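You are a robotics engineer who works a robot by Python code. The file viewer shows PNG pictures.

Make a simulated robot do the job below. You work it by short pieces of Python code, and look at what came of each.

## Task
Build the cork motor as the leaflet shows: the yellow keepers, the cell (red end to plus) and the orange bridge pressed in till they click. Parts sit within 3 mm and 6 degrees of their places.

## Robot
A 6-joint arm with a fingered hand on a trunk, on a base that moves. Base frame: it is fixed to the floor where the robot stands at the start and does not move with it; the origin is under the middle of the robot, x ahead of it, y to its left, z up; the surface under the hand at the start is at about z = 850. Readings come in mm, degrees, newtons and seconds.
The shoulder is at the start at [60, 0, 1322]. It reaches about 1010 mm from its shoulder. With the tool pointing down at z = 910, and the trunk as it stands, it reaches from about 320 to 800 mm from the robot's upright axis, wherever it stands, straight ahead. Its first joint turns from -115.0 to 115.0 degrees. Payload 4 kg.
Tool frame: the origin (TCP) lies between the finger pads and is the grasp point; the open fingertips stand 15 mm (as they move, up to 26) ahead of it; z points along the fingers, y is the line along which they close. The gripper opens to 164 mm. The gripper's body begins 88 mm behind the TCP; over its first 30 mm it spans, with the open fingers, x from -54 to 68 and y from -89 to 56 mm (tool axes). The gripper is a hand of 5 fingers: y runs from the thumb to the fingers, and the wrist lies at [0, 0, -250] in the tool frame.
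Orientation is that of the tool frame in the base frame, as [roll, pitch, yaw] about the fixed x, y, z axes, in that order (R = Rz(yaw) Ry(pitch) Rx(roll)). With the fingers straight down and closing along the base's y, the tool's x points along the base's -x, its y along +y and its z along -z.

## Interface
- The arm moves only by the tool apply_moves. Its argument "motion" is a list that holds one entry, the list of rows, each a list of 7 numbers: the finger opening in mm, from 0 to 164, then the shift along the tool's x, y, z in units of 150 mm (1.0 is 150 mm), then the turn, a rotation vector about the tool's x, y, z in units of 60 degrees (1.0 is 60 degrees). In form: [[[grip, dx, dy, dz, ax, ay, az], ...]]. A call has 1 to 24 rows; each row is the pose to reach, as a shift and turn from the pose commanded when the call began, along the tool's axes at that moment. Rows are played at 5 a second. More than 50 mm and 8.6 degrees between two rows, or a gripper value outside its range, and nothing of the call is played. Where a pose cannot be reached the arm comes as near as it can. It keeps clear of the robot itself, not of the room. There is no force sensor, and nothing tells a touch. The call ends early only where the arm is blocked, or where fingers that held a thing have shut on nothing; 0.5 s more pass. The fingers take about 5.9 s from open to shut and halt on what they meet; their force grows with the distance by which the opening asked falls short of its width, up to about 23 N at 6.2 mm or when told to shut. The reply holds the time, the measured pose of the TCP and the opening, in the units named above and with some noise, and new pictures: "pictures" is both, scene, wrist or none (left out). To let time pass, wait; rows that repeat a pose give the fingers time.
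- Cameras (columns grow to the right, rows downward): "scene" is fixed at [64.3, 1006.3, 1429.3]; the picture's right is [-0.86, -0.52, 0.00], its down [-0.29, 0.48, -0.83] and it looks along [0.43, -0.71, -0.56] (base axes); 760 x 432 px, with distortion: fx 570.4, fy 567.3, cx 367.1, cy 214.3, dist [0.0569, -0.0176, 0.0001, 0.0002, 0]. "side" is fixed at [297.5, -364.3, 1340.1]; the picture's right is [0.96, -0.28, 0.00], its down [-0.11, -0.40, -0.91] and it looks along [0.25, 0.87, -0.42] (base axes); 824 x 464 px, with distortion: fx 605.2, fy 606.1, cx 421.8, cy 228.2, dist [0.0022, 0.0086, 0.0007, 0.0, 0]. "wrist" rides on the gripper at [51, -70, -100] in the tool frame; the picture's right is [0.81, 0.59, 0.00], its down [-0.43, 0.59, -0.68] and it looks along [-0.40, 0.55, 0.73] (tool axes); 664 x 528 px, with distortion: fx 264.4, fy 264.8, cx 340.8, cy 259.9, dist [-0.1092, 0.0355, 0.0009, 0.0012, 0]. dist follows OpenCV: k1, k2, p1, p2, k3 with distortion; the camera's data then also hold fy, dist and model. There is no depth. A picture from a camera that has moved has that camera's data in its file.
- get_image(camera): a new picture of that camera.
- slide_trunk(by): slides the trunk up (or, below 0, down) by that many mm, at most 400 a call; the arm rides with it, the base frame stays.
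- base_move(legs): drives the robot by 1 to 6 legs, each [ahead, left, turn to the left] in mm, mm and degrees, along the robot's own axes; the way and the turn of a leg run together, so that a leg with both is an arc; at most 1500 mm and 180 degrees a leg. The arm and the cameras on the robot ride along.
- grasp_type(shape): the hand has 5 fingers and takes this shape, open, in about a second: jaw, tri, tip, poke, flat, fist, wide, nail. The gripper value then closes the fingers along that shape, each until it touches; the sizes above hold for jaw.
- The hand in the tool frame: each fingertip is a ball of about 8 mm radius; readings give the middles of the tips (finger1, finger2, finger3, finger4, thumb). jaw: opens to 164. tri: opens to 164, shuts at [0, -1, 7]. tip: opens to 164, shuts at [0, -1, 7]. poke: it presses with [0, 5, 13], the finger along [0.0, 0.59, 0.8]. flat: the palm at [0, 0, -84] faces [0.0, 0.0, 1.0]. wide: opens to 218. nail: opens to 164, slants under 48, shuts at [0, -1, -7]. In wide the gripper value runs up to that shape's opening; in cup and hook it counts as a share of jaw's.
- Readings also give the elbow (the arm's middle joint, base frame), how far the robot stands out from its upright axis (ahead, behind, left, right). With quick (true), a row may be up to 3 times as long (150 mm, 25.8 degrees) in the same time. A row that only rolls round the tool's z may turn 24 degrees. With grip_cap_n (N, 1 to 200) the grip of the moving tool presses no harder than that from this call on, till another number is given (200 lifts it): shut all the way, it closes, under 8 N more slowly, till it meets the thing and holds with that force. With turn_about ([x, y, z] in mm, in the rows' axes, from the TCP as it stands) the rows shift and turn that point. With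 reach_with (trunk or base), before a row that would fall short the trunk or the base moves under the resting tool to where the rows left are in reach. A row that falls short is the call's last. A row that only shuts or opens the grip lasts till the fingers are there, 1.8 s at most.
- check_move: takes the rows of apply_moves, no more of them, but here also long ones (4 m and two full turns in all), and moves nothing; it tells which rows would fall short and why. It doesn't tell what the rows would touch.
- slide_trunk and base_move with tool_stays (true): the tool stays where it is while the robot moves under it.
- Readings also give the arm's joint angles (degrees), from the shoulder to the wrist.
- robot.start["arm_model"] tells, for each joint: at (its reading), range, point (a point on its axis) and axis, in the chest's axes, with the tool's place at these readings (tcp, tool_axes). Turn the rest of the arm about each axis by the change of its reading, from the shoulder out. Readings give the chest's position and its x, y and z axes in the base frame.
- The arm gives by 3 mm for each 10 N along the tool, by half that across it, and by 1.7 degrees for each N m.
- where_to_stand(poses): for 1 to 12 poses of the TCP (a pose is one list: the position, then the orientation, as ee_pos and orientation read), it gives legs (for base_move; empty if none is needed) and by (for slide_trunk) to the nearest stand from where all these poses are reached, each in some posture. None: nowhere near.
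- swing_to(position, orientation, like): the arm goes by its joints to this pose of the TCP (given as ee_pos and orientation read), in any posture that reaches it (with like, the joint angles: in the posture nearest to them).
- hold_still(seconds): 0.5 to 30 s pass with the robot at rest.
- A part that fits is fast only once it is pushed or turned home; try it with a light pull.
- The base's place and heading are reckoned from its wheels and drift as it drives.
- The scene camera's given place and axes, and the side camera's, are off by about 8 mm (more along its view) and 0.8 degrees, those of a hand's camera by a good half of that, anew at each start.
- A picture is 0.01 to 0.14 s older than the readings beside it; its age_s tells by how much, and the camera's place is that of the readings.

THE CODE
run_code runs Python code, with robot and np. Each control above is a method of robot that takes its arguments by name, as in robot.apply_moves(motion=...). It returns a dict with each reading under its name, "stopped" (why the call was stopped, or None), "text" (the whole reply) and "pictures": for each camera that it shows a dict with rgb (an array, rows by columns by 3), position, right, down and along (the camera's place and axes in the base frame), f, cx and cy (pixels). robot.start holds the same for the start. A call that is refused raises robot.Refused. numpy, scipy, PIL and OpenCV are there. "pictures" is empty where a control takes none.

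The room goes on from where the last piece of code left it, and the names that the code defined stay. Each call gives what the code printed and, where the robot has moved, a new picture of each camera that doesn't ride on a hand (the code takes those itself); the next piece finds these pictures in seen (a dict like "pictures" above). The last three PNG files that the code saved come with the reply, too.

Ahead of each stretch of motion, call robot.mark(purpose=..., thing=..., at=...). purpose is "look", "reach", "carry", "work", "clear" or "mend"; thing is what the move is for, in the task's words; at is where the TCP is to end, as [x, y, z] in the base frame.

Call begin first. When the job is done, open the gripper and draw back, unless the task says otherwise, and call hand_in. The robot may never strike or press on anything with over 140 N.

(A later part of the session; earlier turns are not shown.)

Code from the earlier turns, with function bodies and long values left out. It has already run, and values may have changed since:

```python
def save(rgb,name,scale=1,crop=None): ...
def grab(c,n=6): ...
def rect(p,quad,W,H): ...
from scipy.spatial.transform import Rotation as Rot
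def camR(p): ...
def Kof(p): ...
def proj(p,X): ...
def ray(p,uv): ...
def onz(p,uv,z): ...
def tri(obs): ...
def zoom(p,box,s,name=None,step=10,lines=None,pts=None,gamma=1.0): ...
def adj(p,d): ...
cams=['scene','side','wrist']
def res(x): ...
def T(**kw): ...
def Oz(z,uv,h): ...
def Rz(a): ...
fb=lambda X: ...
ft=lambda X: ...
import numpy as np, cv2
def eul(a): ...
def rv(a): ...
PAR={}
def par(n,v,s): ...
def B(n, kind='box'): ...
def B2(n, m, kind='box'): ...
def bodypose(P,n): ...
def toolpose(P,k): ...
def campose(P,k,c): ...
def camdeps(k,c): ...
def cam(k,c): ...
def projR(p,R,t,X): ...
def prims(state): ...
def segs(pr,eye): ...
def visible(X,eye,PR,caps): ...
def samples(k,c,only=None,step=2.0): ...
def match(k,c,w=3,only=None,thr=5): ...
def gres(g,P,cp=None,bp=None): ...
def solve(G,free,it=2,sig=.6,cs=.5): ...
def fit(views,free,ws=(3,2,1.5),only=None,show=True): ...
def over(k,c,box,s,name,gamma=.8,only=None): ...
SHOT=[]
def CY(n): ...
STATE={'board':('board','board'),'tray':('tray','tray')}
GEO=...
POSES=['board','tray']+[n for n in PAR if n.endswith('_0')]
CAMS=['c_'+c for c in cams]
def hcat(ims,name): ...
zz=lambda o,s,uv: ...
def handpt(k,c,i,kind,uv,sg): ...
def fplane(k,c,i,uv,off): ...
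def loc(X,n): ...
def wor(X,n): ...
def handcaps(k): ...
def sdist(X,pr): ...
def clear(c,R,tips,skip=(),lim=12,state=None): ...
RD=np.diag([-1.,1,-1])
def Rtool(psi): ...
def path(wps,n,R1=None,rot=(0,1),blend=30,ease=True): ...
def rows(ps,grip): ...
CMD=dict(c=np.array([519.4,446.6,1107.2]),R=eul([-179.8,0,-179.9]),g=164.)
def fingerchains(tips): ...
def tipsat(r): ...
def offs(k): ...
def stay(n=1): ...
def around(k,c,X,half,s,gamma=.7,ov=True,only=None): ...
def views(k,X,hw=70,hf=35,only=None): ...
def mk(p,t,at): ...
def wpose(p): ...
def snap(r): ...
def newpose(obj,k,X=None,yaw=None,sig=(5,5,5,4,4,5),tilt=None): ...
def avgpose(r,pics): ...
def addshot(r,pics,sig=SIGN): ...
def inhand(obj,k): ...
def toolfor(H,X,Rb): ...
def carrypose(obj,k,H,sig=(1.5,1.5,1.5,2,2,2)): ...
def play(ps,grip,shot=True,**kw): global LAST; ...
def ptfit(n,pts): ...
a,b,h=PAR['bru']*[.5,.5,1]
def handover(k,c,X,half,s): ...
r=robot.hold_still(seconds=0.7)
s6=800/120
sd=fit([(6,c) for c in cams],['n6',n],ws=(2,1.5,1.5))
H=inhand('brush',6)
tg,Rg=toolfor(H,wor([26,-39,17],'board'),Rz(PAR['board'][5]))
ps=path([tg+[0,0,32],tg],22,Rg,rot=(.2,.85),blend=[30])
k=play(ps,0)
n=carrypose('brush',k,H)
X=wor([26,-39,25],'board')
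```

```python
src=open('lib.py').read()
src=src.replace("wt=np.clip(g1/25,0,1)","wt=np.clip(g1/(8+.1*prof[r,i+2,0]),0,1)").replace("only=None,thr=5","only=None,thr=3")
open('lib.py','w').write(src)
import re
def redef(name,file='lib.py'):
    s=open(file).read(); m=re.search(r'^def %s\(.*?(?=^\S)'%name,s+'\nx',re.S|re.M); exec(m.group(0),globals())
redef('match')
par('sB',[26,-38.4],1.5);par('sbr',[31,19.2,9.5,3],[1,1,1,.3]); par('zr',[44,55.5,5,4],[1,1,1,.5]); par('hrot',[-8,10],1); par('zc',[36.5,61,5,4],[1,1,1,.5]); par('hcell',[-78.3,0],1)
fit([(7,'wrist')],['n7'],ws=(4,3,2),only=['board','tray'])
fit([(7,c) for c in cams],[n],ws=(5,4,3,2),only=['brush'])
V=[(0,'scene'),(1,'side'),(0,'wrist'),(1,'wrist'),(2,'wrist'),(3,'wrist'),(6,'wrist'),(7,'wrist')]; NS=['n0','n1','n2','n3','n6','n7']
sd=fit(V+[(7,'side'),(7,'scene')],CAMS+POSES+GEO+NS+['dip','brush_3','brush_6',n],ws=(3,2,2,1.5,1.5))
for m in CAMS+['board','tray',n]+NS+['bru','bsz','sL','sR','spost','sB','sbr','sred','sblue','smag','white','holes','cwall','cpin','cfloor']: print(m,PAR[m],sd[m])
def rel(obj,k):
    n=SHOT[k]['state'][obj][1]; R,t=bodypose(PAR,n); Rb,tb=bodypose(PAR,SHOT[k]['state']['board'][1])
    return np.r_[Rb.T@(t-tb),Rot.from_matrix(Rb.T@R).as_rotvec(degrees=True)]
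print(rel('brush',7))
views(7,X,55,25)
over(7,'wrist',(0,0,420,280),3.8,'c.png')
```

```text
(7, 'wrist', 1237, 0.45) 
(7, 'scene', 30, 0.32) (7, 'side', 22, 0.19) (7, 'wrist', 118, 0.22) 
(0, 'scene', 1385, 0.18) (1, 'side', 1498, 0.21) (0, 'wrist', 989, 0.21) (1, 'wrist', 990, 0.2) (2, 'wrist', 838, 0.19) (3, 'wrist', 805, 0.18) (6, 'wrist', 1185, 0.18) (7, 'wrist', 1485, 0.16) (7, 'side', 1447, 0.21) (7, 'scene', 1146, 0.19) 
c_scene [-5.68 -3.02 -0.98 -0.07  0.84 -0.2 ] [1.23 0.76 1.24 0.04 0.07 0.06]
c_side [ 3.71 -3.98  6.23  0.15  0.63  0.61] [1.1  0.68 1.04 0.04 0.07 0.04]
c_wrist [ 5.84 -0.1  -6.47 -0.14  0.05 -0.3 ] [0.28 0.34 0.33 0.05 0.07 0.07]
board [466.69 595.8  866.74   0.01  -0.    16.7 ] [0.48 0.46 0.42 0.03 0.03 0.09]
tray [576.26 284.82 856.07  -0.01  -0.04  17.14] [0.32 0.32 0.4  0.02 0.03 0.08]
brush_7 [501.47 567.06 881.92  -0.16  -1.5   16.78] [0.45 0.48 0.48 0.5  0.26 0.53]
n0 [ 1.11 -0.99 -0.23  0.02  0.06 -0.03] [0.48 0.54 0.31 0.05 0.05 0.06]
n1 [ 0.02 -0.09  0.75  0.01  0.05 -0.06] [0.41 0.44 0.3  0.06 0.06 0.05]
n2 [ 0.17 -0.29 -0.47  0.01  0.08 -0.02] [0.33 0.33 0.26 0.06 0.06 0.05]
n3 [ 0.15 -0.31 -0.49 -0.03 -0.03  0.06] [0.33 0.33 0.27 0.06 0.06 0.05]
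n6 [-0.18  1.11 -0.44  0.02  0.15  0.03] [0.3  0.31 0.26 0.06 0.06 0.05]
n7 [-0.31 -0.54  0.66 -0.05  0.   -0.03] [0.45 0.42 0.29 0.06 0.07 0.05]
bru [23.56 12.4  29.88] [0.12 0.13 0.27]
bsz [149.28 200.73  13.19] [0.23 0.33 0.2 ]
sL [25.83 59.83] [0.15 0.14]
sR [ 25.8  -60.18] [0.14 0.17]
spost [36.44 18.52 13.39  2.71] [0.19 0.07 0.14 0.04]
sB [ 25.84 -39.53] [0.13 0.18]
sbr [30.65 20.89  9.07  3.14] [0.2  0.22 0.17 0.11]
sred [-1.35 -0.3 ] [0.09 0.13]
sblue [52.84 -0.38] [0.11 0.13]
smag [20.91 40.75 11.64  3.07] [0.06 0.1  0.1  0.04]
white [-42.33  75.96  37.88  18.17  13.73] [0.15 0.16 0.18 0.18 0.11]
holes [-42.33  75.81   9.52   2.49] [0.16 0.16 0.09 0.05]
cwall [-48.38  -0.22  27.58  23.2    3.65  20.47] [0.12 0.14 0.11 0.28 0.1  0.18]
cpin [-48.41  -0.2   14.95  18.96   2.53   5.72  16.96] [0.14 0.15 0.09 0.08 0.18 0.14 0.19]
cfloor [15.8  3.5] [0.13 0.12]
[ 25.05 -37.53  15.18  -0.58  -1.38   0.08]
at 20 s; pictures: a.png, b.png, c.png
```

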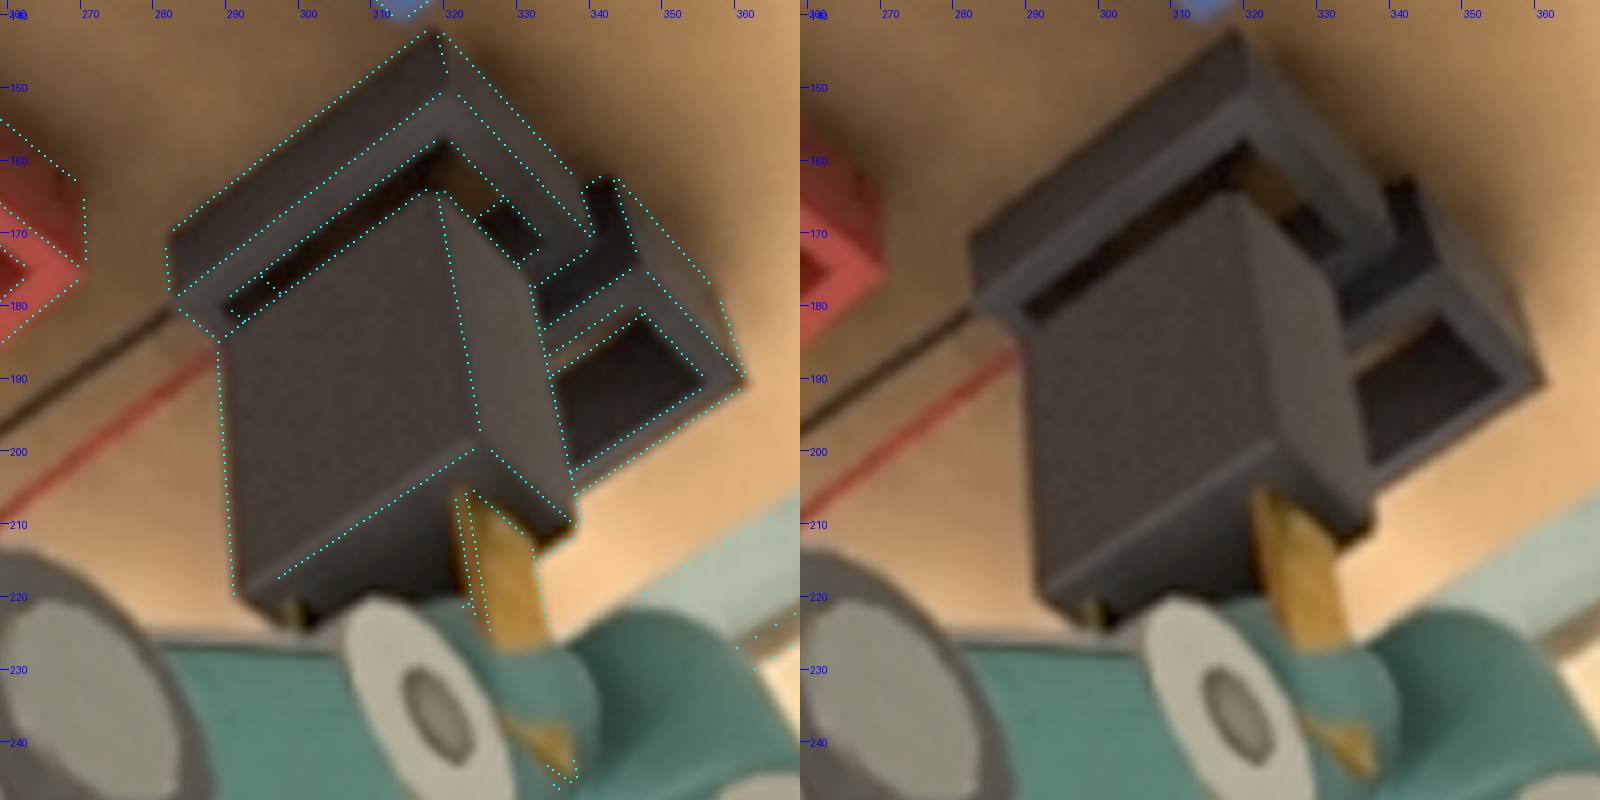

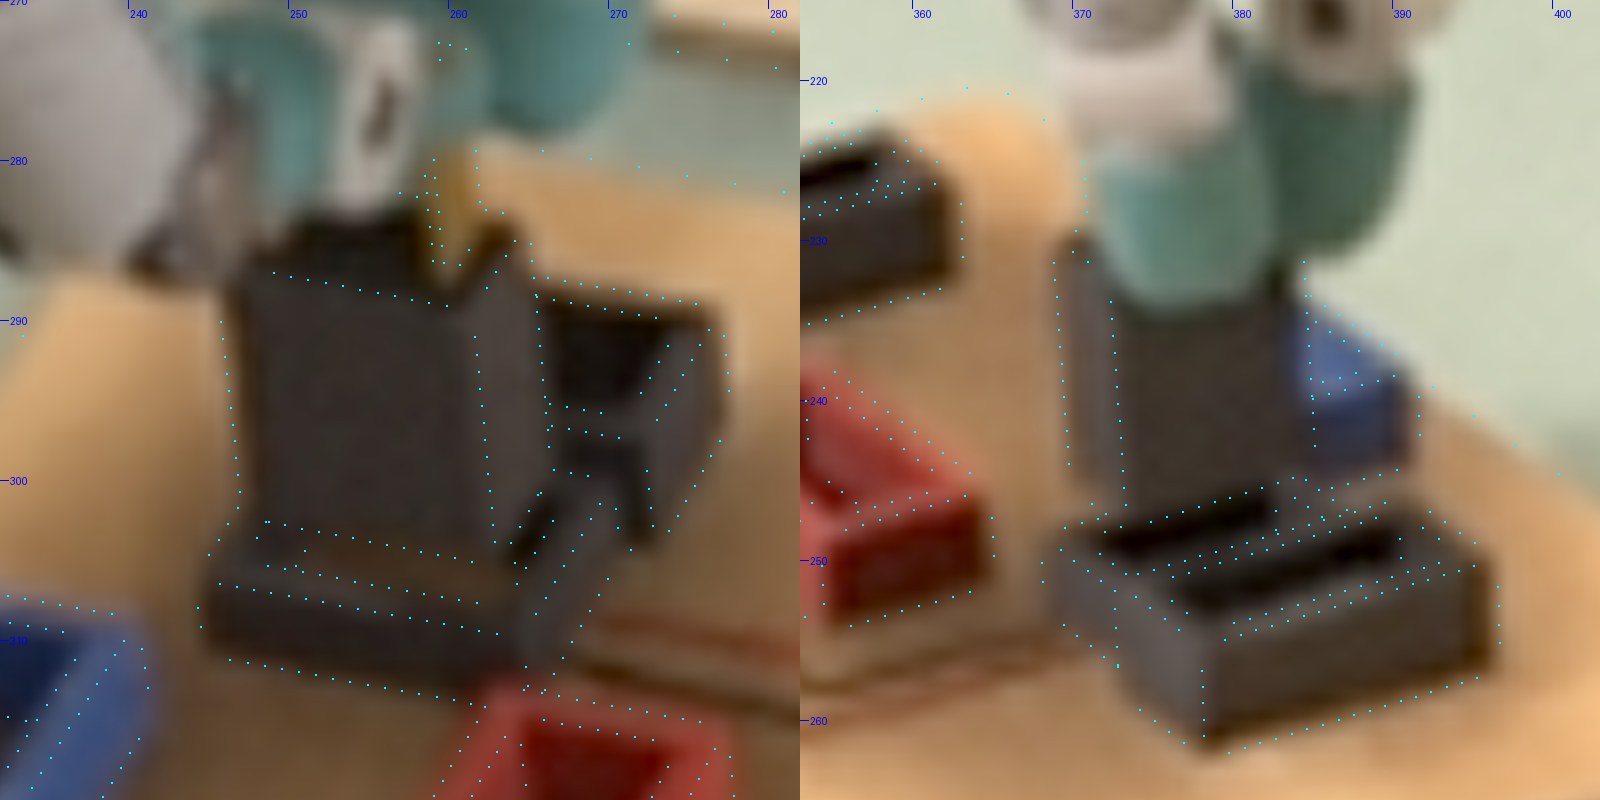

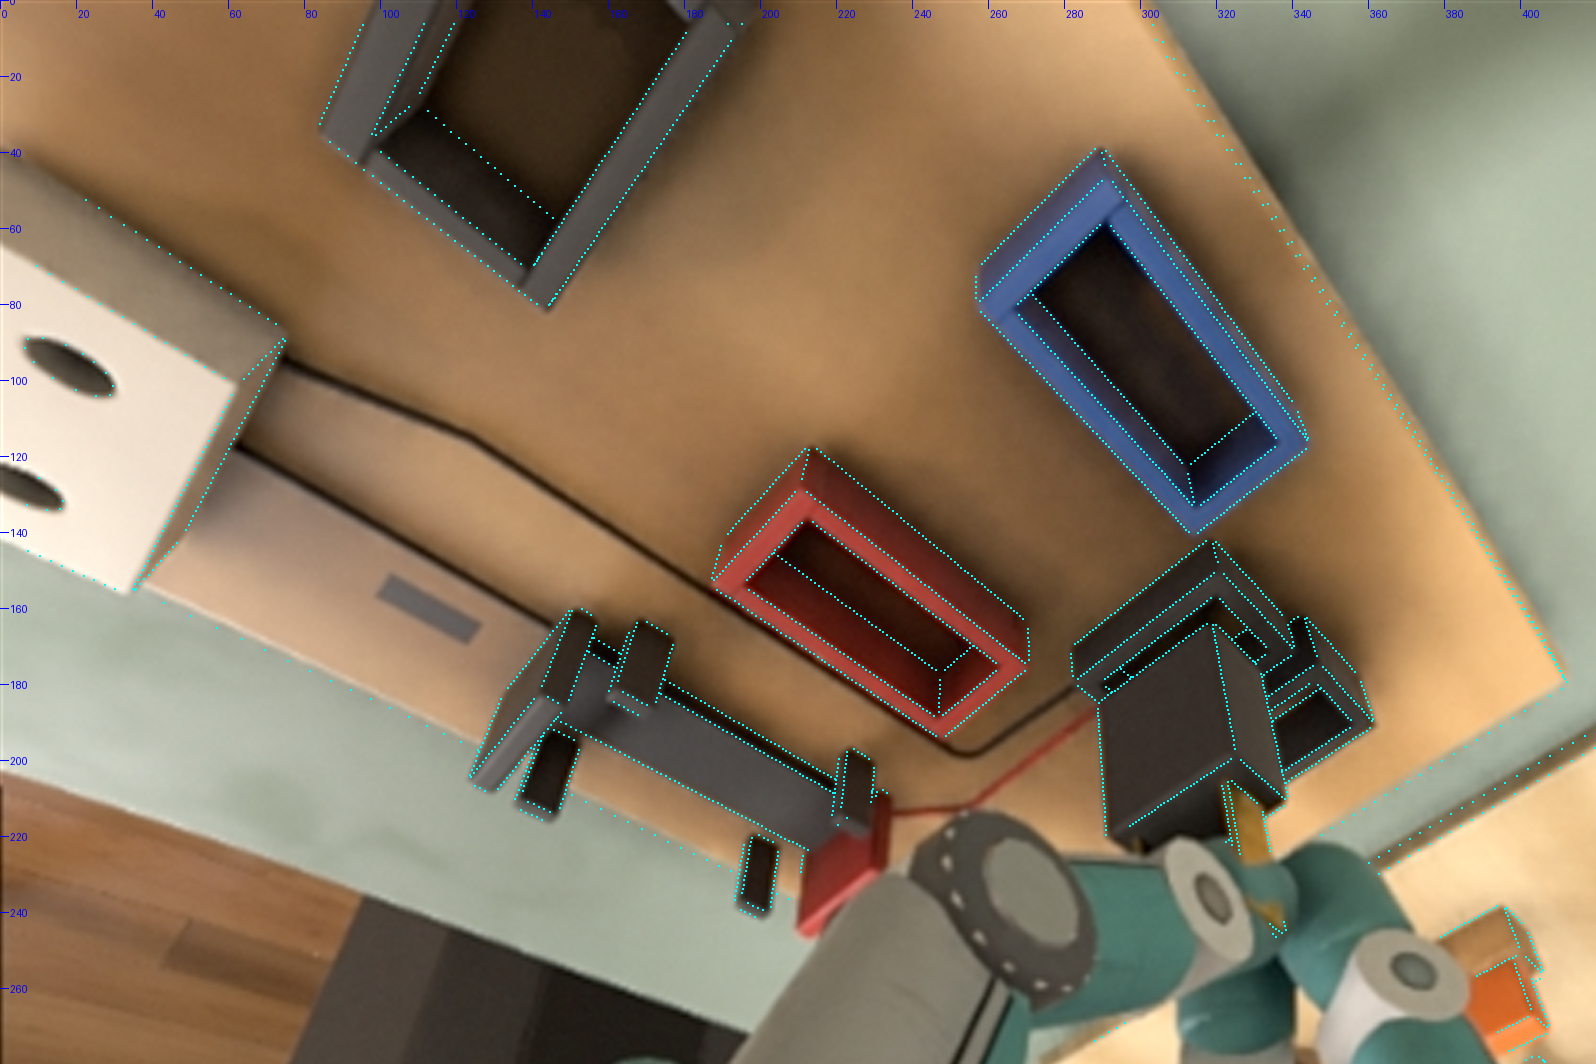

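```python
src=open('lib.py').read()
src=src.replace("tgt=uv+nr*off[:,None]; G=[]","tgt=uv+nr*off[:,None]; G=[]; Ya=prof[r,np.clip(i-3,0,None),0]; Yb=prof[r,np.clip(i+7,None,prof.shape[1]-1),0]; con=(Yb-Ya)/(Ya+Yb+10)")
src=src.replace("wt=wt[m]))","wt=wt[m],con=con[m]))")
src=src.replace("-g['tgt'])*g['nr']).sum(1)","-g['tgt'])*g['nr']).sum(1)+P['e_'+g['c']][0]*g['con']")
src=src.replace("for f in SH[g['shape']][g['i']][1]:","for f in SH[g['shape']][g['i']][1]+['e_'+g['c']]:")
open('lib.py','w').write(src)
for f_ in('match','gres','solve'): redef(f_)
for c in cams: par('e_'+c,[0.],1)
CAMS=['c_'+c for c in cams]+['e_'+c for c in cams]
par('bru',[23.2,13.4,30],1)
sd=fit(V+[(7,'side'),(7,'scene'),(6,'side'),(6,'scene')],CAMS+POSES+GEO+NS+['dip','brush_3','brush_6',n],ws=(2,2,1.5,1.5))
for m in CAMS+['board','tray',n,'n7']+['bru','bsz','sL','sR','spost','sB','sbr','smag','post','mag','kee','bri','cel','strip']: print(m,PAR[m],sd[m])
print(rel('brush',7))
views(7,X,45,22)
```

```text
(0, 'scene', 1396, 0.15) (1, 'side', 1513, 0.17) (0, 'wrist', 1000, 0.19) (1, 'wrist', 979, 0.16) (2, 'wrist', 847, 0.17) (3, 'wrist', 813, 0.16) (6, 'wrist', 1185, 0.18) (7, 'wrist', 1481, 0.15) (7, 'side', 1456, 0.15) (7, 'scene', 1158, 0.16) (6, 'side', 1368, 0.15) (6, 'scene', 1405, 0.15) 
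c_scene [-5.05 -2.91 -1.47 -0.06  0.81 -0.17] [1.21 0.7  1.22 0.04 0.07 0.06]
c_side [ 3.74 -3.62  6.54  0.17  0.63  0.59] [1.07 0.63 1.03 0.04 0.07 0.04]
c_wrist [ 5.85 -0.   -6.47 -0.13  0.04 -0.28] [0.27 0.34 0.33 0.05 0.07 0.07]
e_scene [-0.52] [0.05]
e_side [-0.61] [0.04]
e_wrist [-0.53] [0.04]
board [466.8  595.9  866.27   0.    -0.    16.7 ] [0.48 0.46 0.41 0.03 0.03 0.08]
tray [576.28 284.75 856.01  -0.02  -0.02  17.12] [0.32 0.31 0.39 0.02 0.02 0.08]
brush_7 [501.48 566.84 882.21  -0.94  -1.23  16.13] [0.44 0.47 0.48 0.45 0.25 0.51]
n7 [-0.16 -0.44  0.8  -0.03 -0.05 -0.04] [0.45 0.42 0.29 0.06 0.06 0.05]
bru [23.58 12.62 30.05] [0.11 0.12 0.24]
bsz [149.28 199.71  13.48] [0.22 0.3  0.17]
sL [25.97 59.79] [0.14 0.12]
sR [ 25.71 -60.48] [0.12 0.15]
spost [36.89 18.59 14.01  2.7 ] [0.16 0.07 0.12 0.04]
sB [ 25.75 -39.59] [0.12 0.15]
sbr [30.75 20.66  9.59  2.93] [0.18 0.21 0.16 0.1 ]
smag [20.81 40.75 12.01  2.86] [0.06 0.09 0.1  0.04]
post [29.61 11.37 62.5 ] [0.12 0.1  0.26]
mag [13.64 32.58 63.82] [0.06 0.12 0.24]
kee [29.43 12.97 10.48] [0.22 0.19 0.18]
bri [31.22 12.56 20.  ] [0.24 0.23 2.  ]
cel [13.46 48.49] [0.03 0.13]
strip [ 8.02  0.92  8.19 52.82] [0.08 0.15 0.2  0.46]
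[ 24.87 -37.8   15.94  -1.25  -0.91  -0.56]
at 20 s; pictures: a.png, b.png
```

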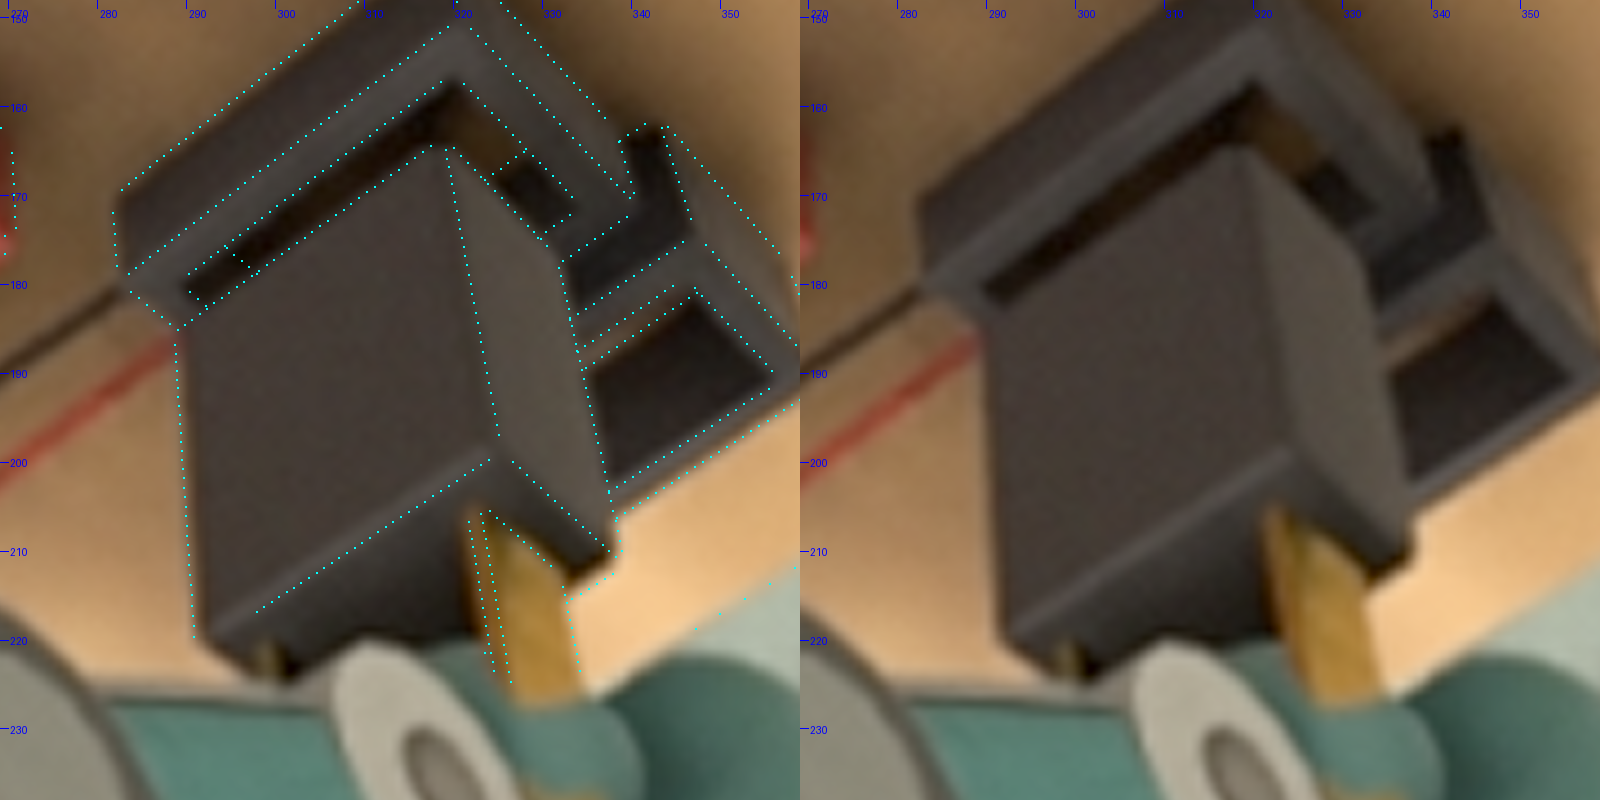

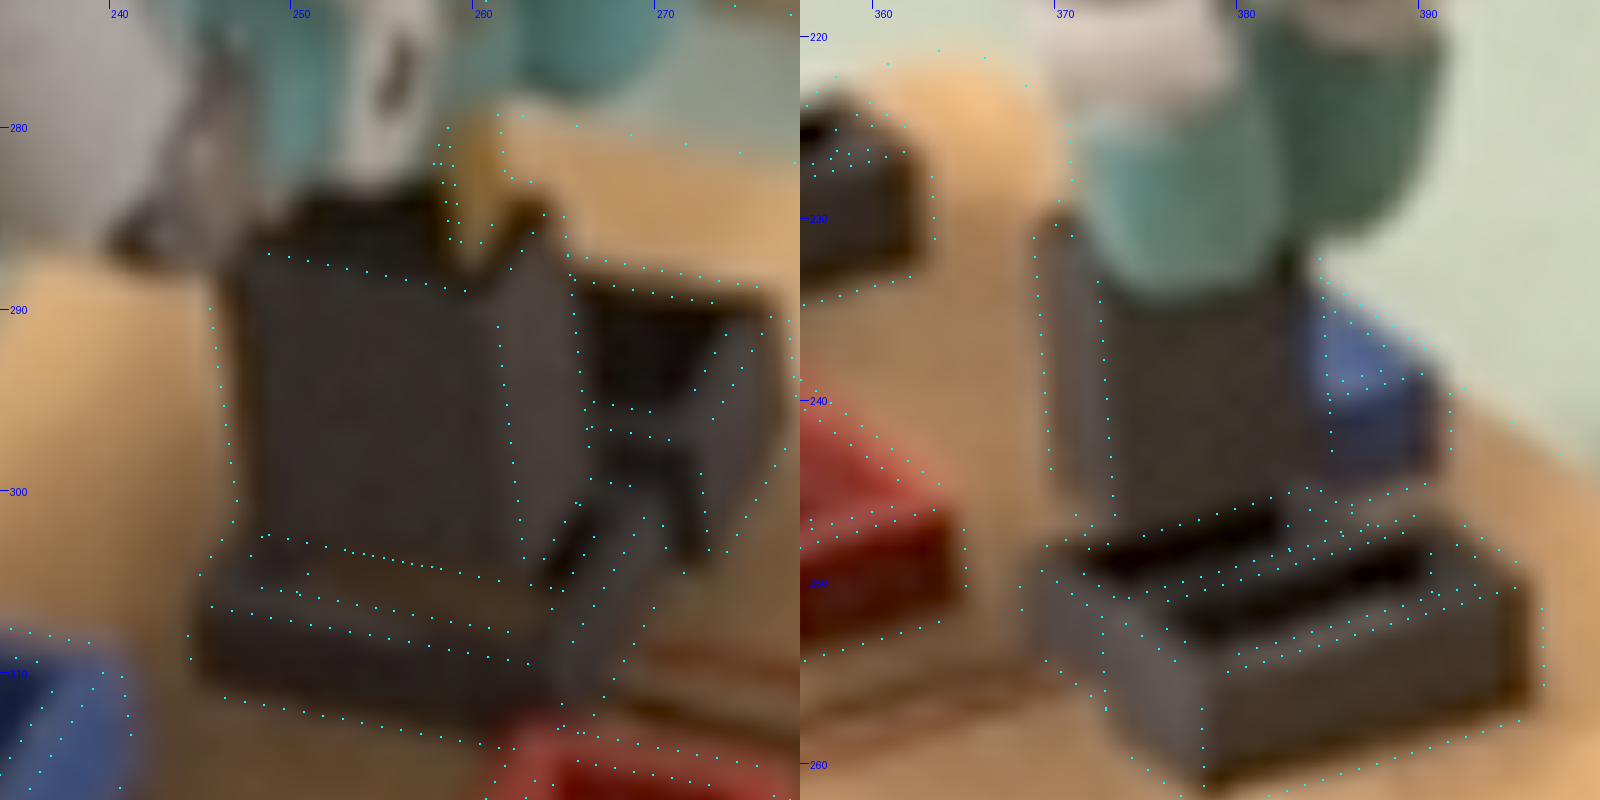

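```python
def track(obj,k,H,ws=(4,3,2,1.5,1.5),board=False,sig=(2,2,2,3,3,3)):
    n=carrypose(obj,k,H,sig) if H is not None else newpose(obj,k,sig=sig)
    others=[o for o in STATE if o!=obj]
    fit([(k,'wrist')],['n%d'%k],ws=(4,3,2,1.5),only=others,show=False)
    if H is not None: n=carrypose(obj,k,H,sig)
    fit([(k,c) for c in cams],[n],ws=ws,only=[obj],show=False)
    sd=fit([(k,c) for c in cams],[n,'n%d'%k],ws=(1.5,1.5),show=True)
    o,oR=offs(k); H2=inhand(obj,k)
    print(obj,'on board',rel(obj,k),'sd',sd[n],'| tool off',o,Rot.from_matrix(oR).as_rotvec(degrees=True),'| in hand',H2[1],Rot.from_matrix(H2[0]@H[0].T).as_rotvec(degrees=True) if H else '')
    return H2
def aim(obj,k,l,tilt=(0,0,0),gain=1,Rb=None):
    # commanded pose that brings obj to l on the board
    H=inhand(obj,k); R,c=toolpose(PAR,k); bn=STATE['board'][1]
    Rb=bodypose(PAR,bn)[0]@rv(tilt) if Rb is None else Rb
    w=Rot.from_matrix(Rb@H[0].T@R.T).as_rotvec(degrees=True)*gain; R2=rv(w)@R
    c2=wor(l,bn)-R2@H[1]; cm=SHOT[k]['cmd']
    return cm['c']+c2-c,rv(w)@cm['R']
H=inhand('brush',7)
c_,R_=aim('brush',7,[25.8,-39.6,10.8],gain=0)
k=play(path([c_],3,R_),0)
H=track('brush',k,H)
views(k,X-[0,0,5],45,22)
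```

```text
t 20.6 stopped None pos [505.0, 555.9, 926.1] meas-cmd [ 0.19 -1.72 -0.49] [-0.3  -0.   -0.07] open 0.0 tips [[7.2, 4.5, 10.1], [-6.3, 5.0, 10.0], [0.2, -4.5, 4.3]]
shot 8 rest [504.81 557.07 925.95] off [-0.   -0.54 -0.63] [-0.18  0.03 -0.07]
(8, 'scene', 1161, 0.16) (8, 'side', 1449, 0.14) (8, 'wrist', 1482, 0.17) 
brush on board [ 26.44 -40.23  10.67  -1.21  -1.02  -0.51] sd [0.12 0.21 0.28 0.32 0.24 0.5 ] | tool off [ 0.3  -0.28 -0.65] [-0.03  0.05 -0.15] | in hand [ -0.16 -21.89  44.51] [ 0.06  0.14 -0.03]
at 21 s; pictures: scene, side, a.png, b.png
```

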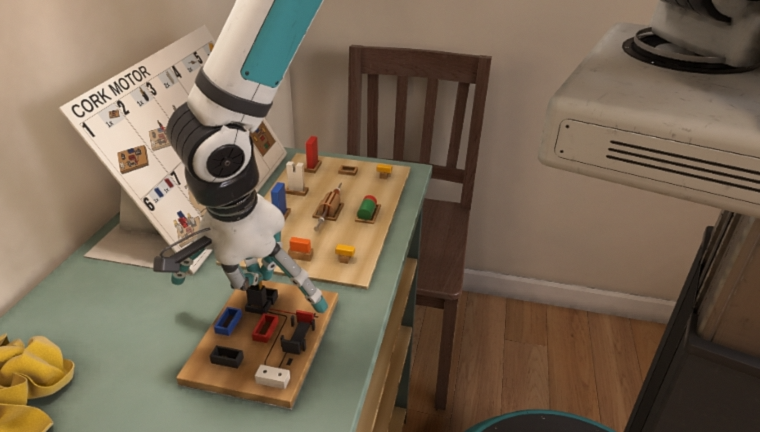

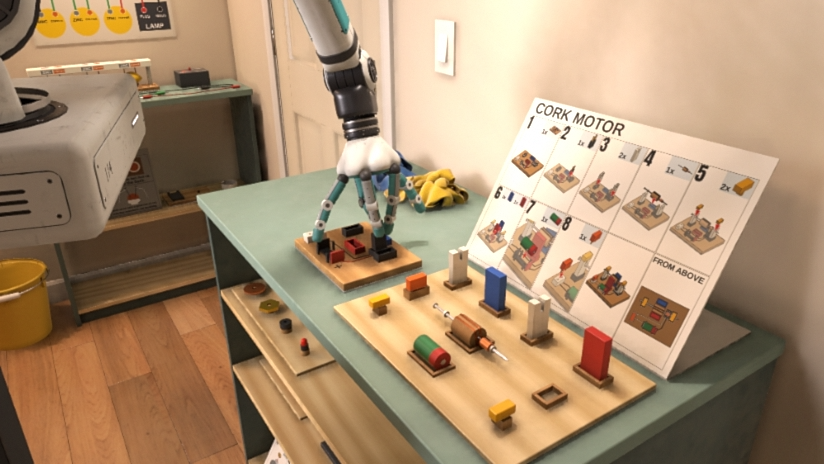

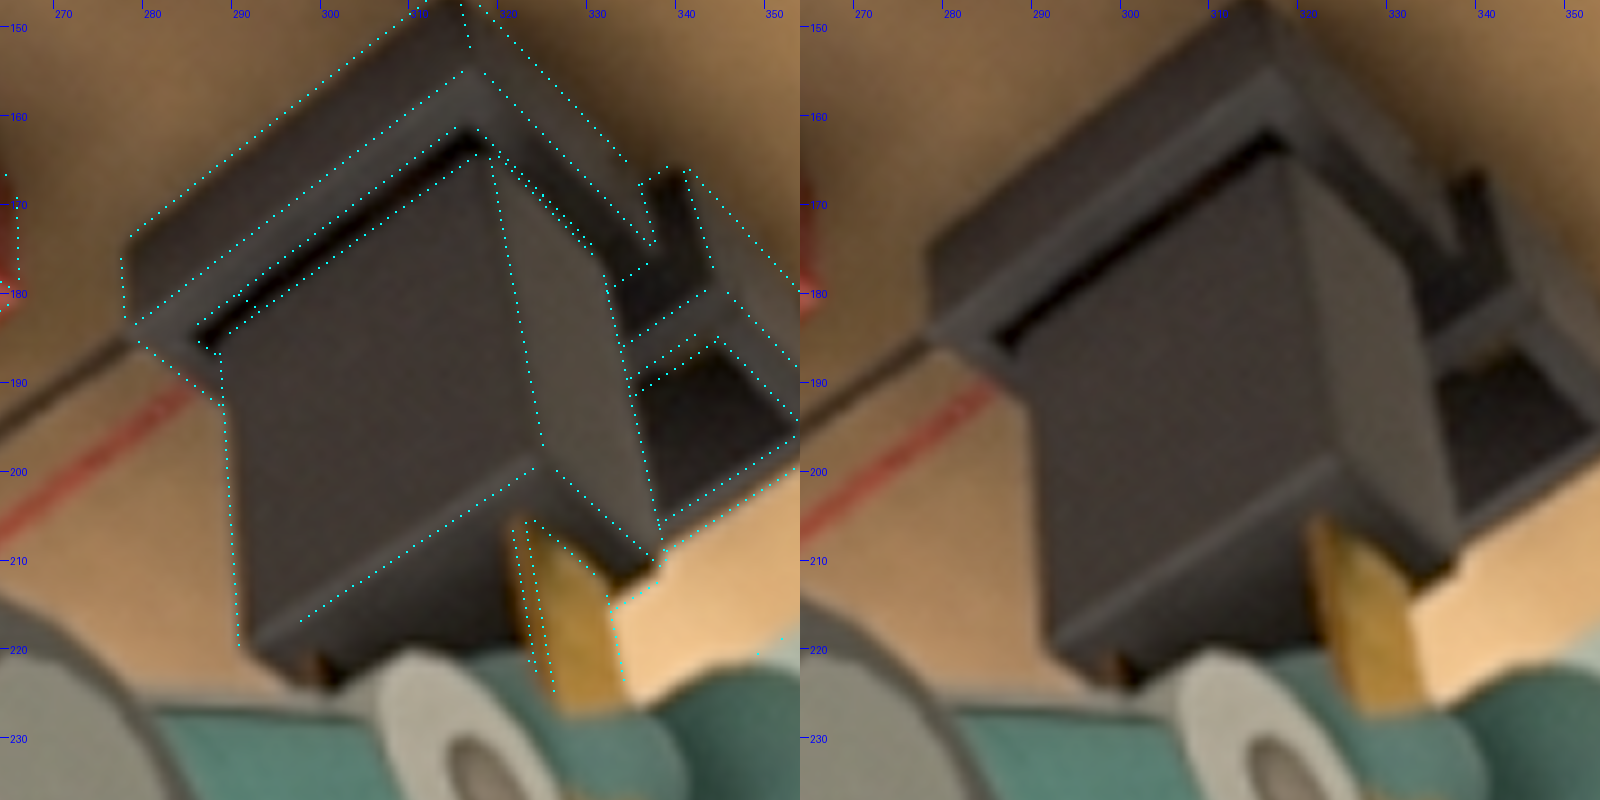

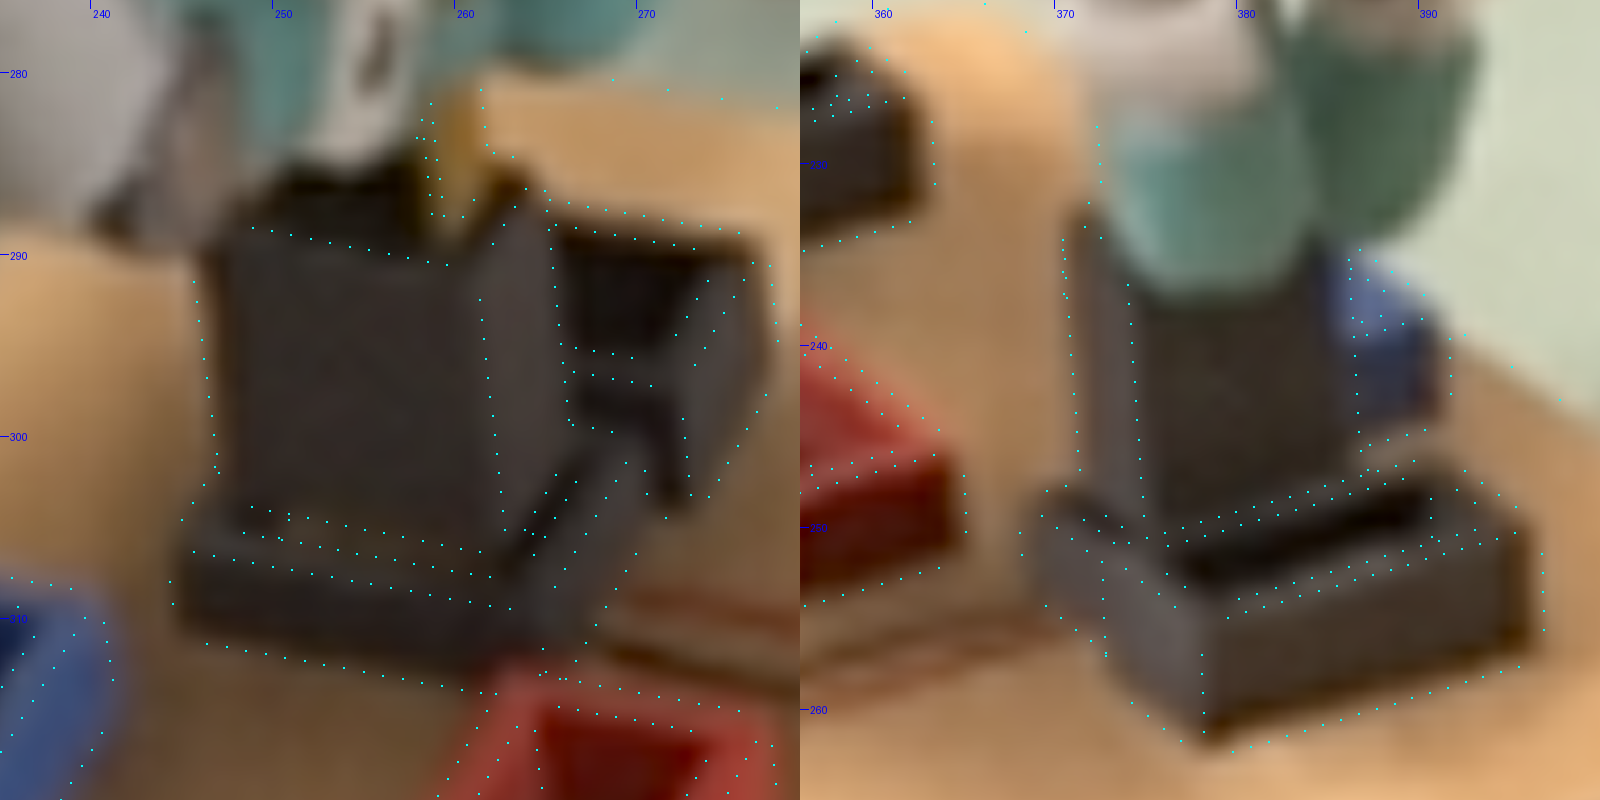

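```python
c1,R_=aim('brush',k,[25.8,-39.7,10.3],gain=0); c2,_=aim('brush',k,[25.8,-39.7,6],gain=0)
k=play([(c1,R_),((c1+c2)/2,R_),(c2,R_)],0)
H=track('brush',k,H)
views(k,X-[0,0,5],45,22)
```

```text
t 21.6 stopped None pos [503.5, 557.3, 921.4] meas-cmd [-0.54 -0.63 -0.51] [-0.3  -0.   -0.07] open 0.0 tips [[7.2, 4.5, 10.1], [-6.3, 5.0, 10.0], [0.2, -4.5, 4.3]]
shot 9 rest [504.41 557.58 921.7 ] off [ 0.37 -0.36 -0.22] [-0.21 -0.05 -0.08]
(9, 'scene', 1149, 0.16) (9, 'side', 1449, 0.15) (9, 'wrist', 1480, 0.17) 
brush on board [ 25.67 -40.27   6.65  -1.08  -0.89  -0.79] sd [0.13 0.27 0.32 0.55 0.27 0.59] | tool off [ 0.47 -1.08 -0.06] [-0.04  0.05 -0.13] | in hand [ -0.22 -22.11  44.37] [ 0.14 -0.2   0.25]
at 22 s; pictures: scene, side, a.png, b.png
```

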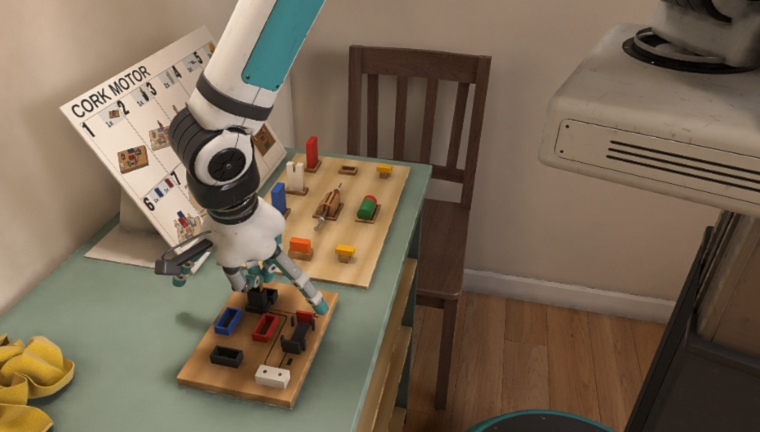

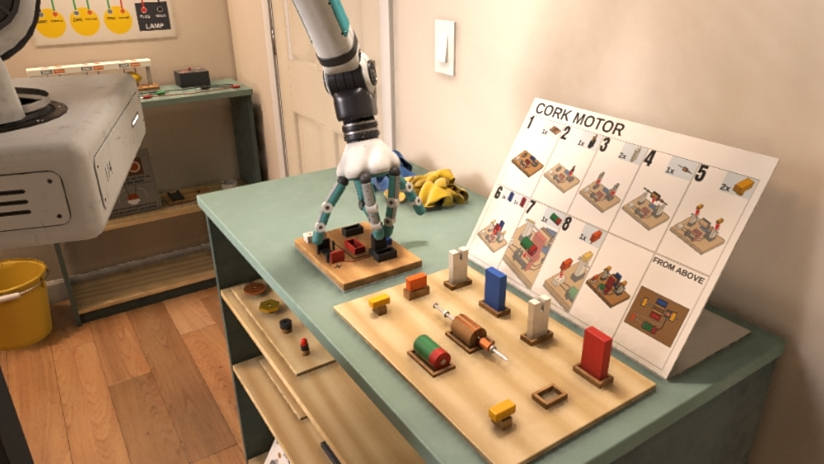

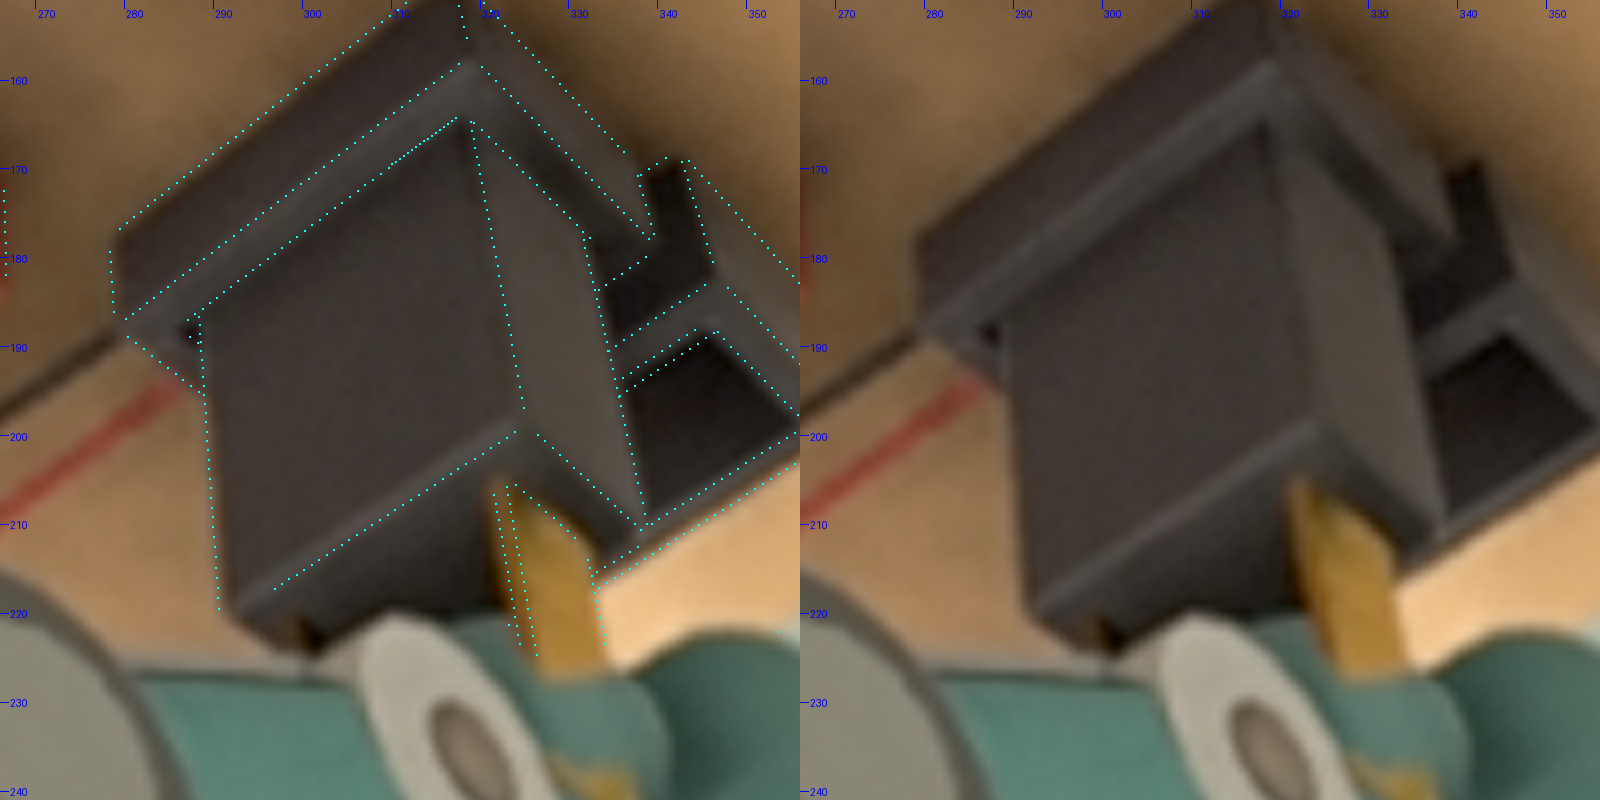

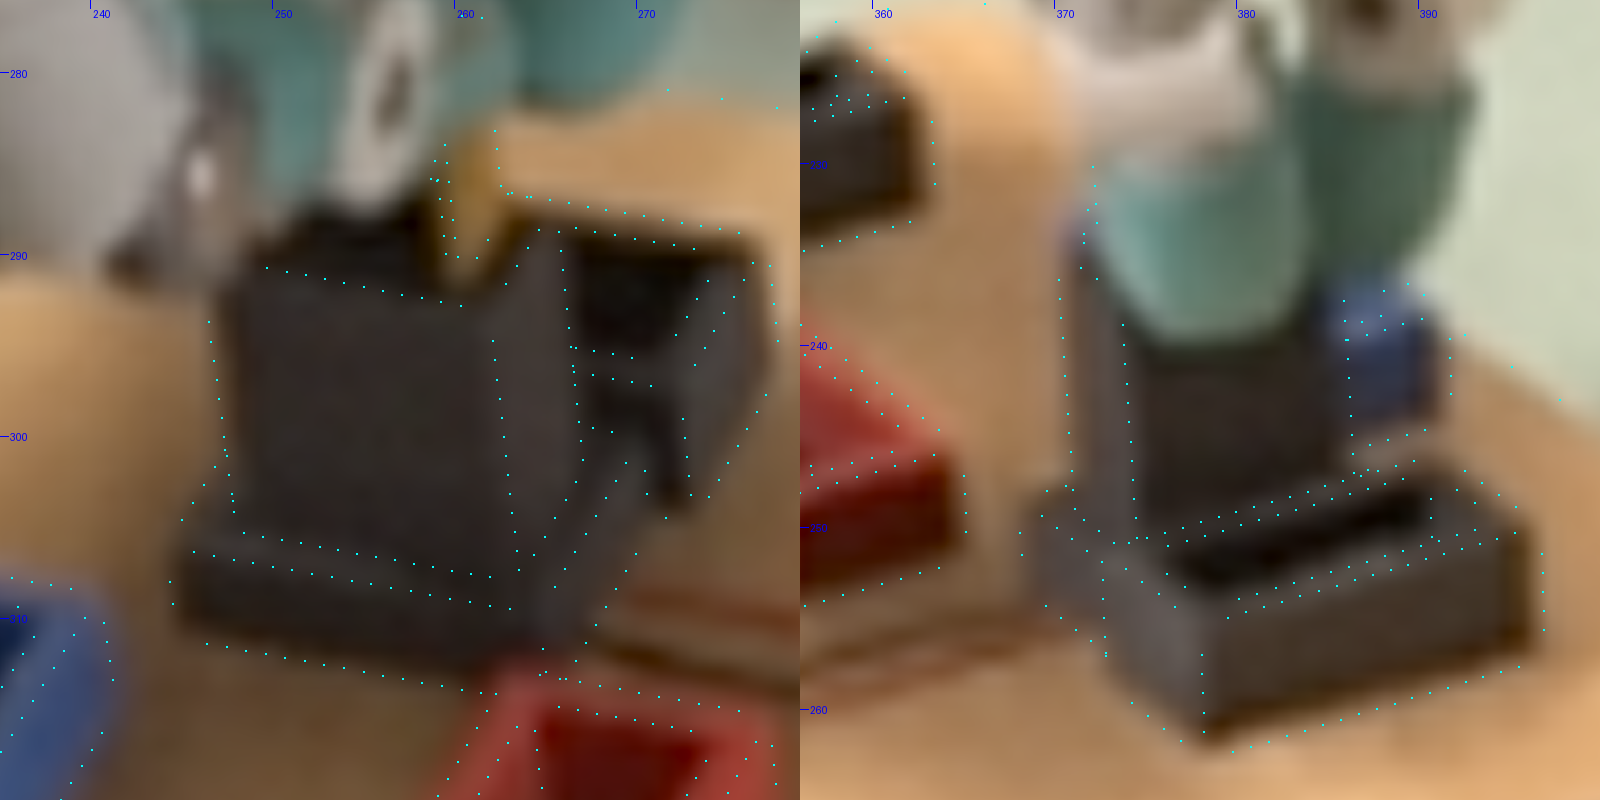

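```python
c2,R_=aim('brush',k,[25.8,-39.9,0],gain=0)
r=play(path([c2],3,R_),0,shot=False)
mk('clear','brush block',c2)
k=play(stay(1),26)
n=newpose('brush',k,wor([25.8,-39.6,0],'board'))
H2=track('brush',k,None)
views(k,X,60,30)
```

```text
t 22.7 stopped None pos [504.4, 557.1, 914.4] meas-cmd [ 0.34 -1.23 -0.86] [-0.3  -0.   -0.17] open 0.0 tips [[7.2, 4.5, 10.1], [-6.3, 5.0, 10.0], [0.2, -4.5, 4.3]]
t 24.0 stopped None pos [504.7, 558.3, 917.6] meas-cmd [ 0.64 -0.03  2.34] [-0.04  0.18  0.03] open 28.4 tips [[12.9, 17.9, 7.3], [-13.0, 17.8, 6.7], [0.0, -19.3, 5.2]]
shot 10 rest [504.65 557.83 917.5 ] off [ 0.59 -0.5   2.24] [-0.05  0.09 -0.05]
(10, 'scene', 1149, 0.16) (10, 'side', 1441, 0.15) (10, 'wrist', 1345, 0.19) 
brush on board [ 26.61 -39.33   0.65  -4.48  -0.77  -0.61] sd [0.19 0.57 0.34 0.94 0.33 0.6 ] | tool off [1.44 0.   1.45] [ 0.1   0.12 -0.11] | in hand [ -0.64 -22.05  45.3 ]
at 24 s; pictures: scene, side, a.png, b.png
```

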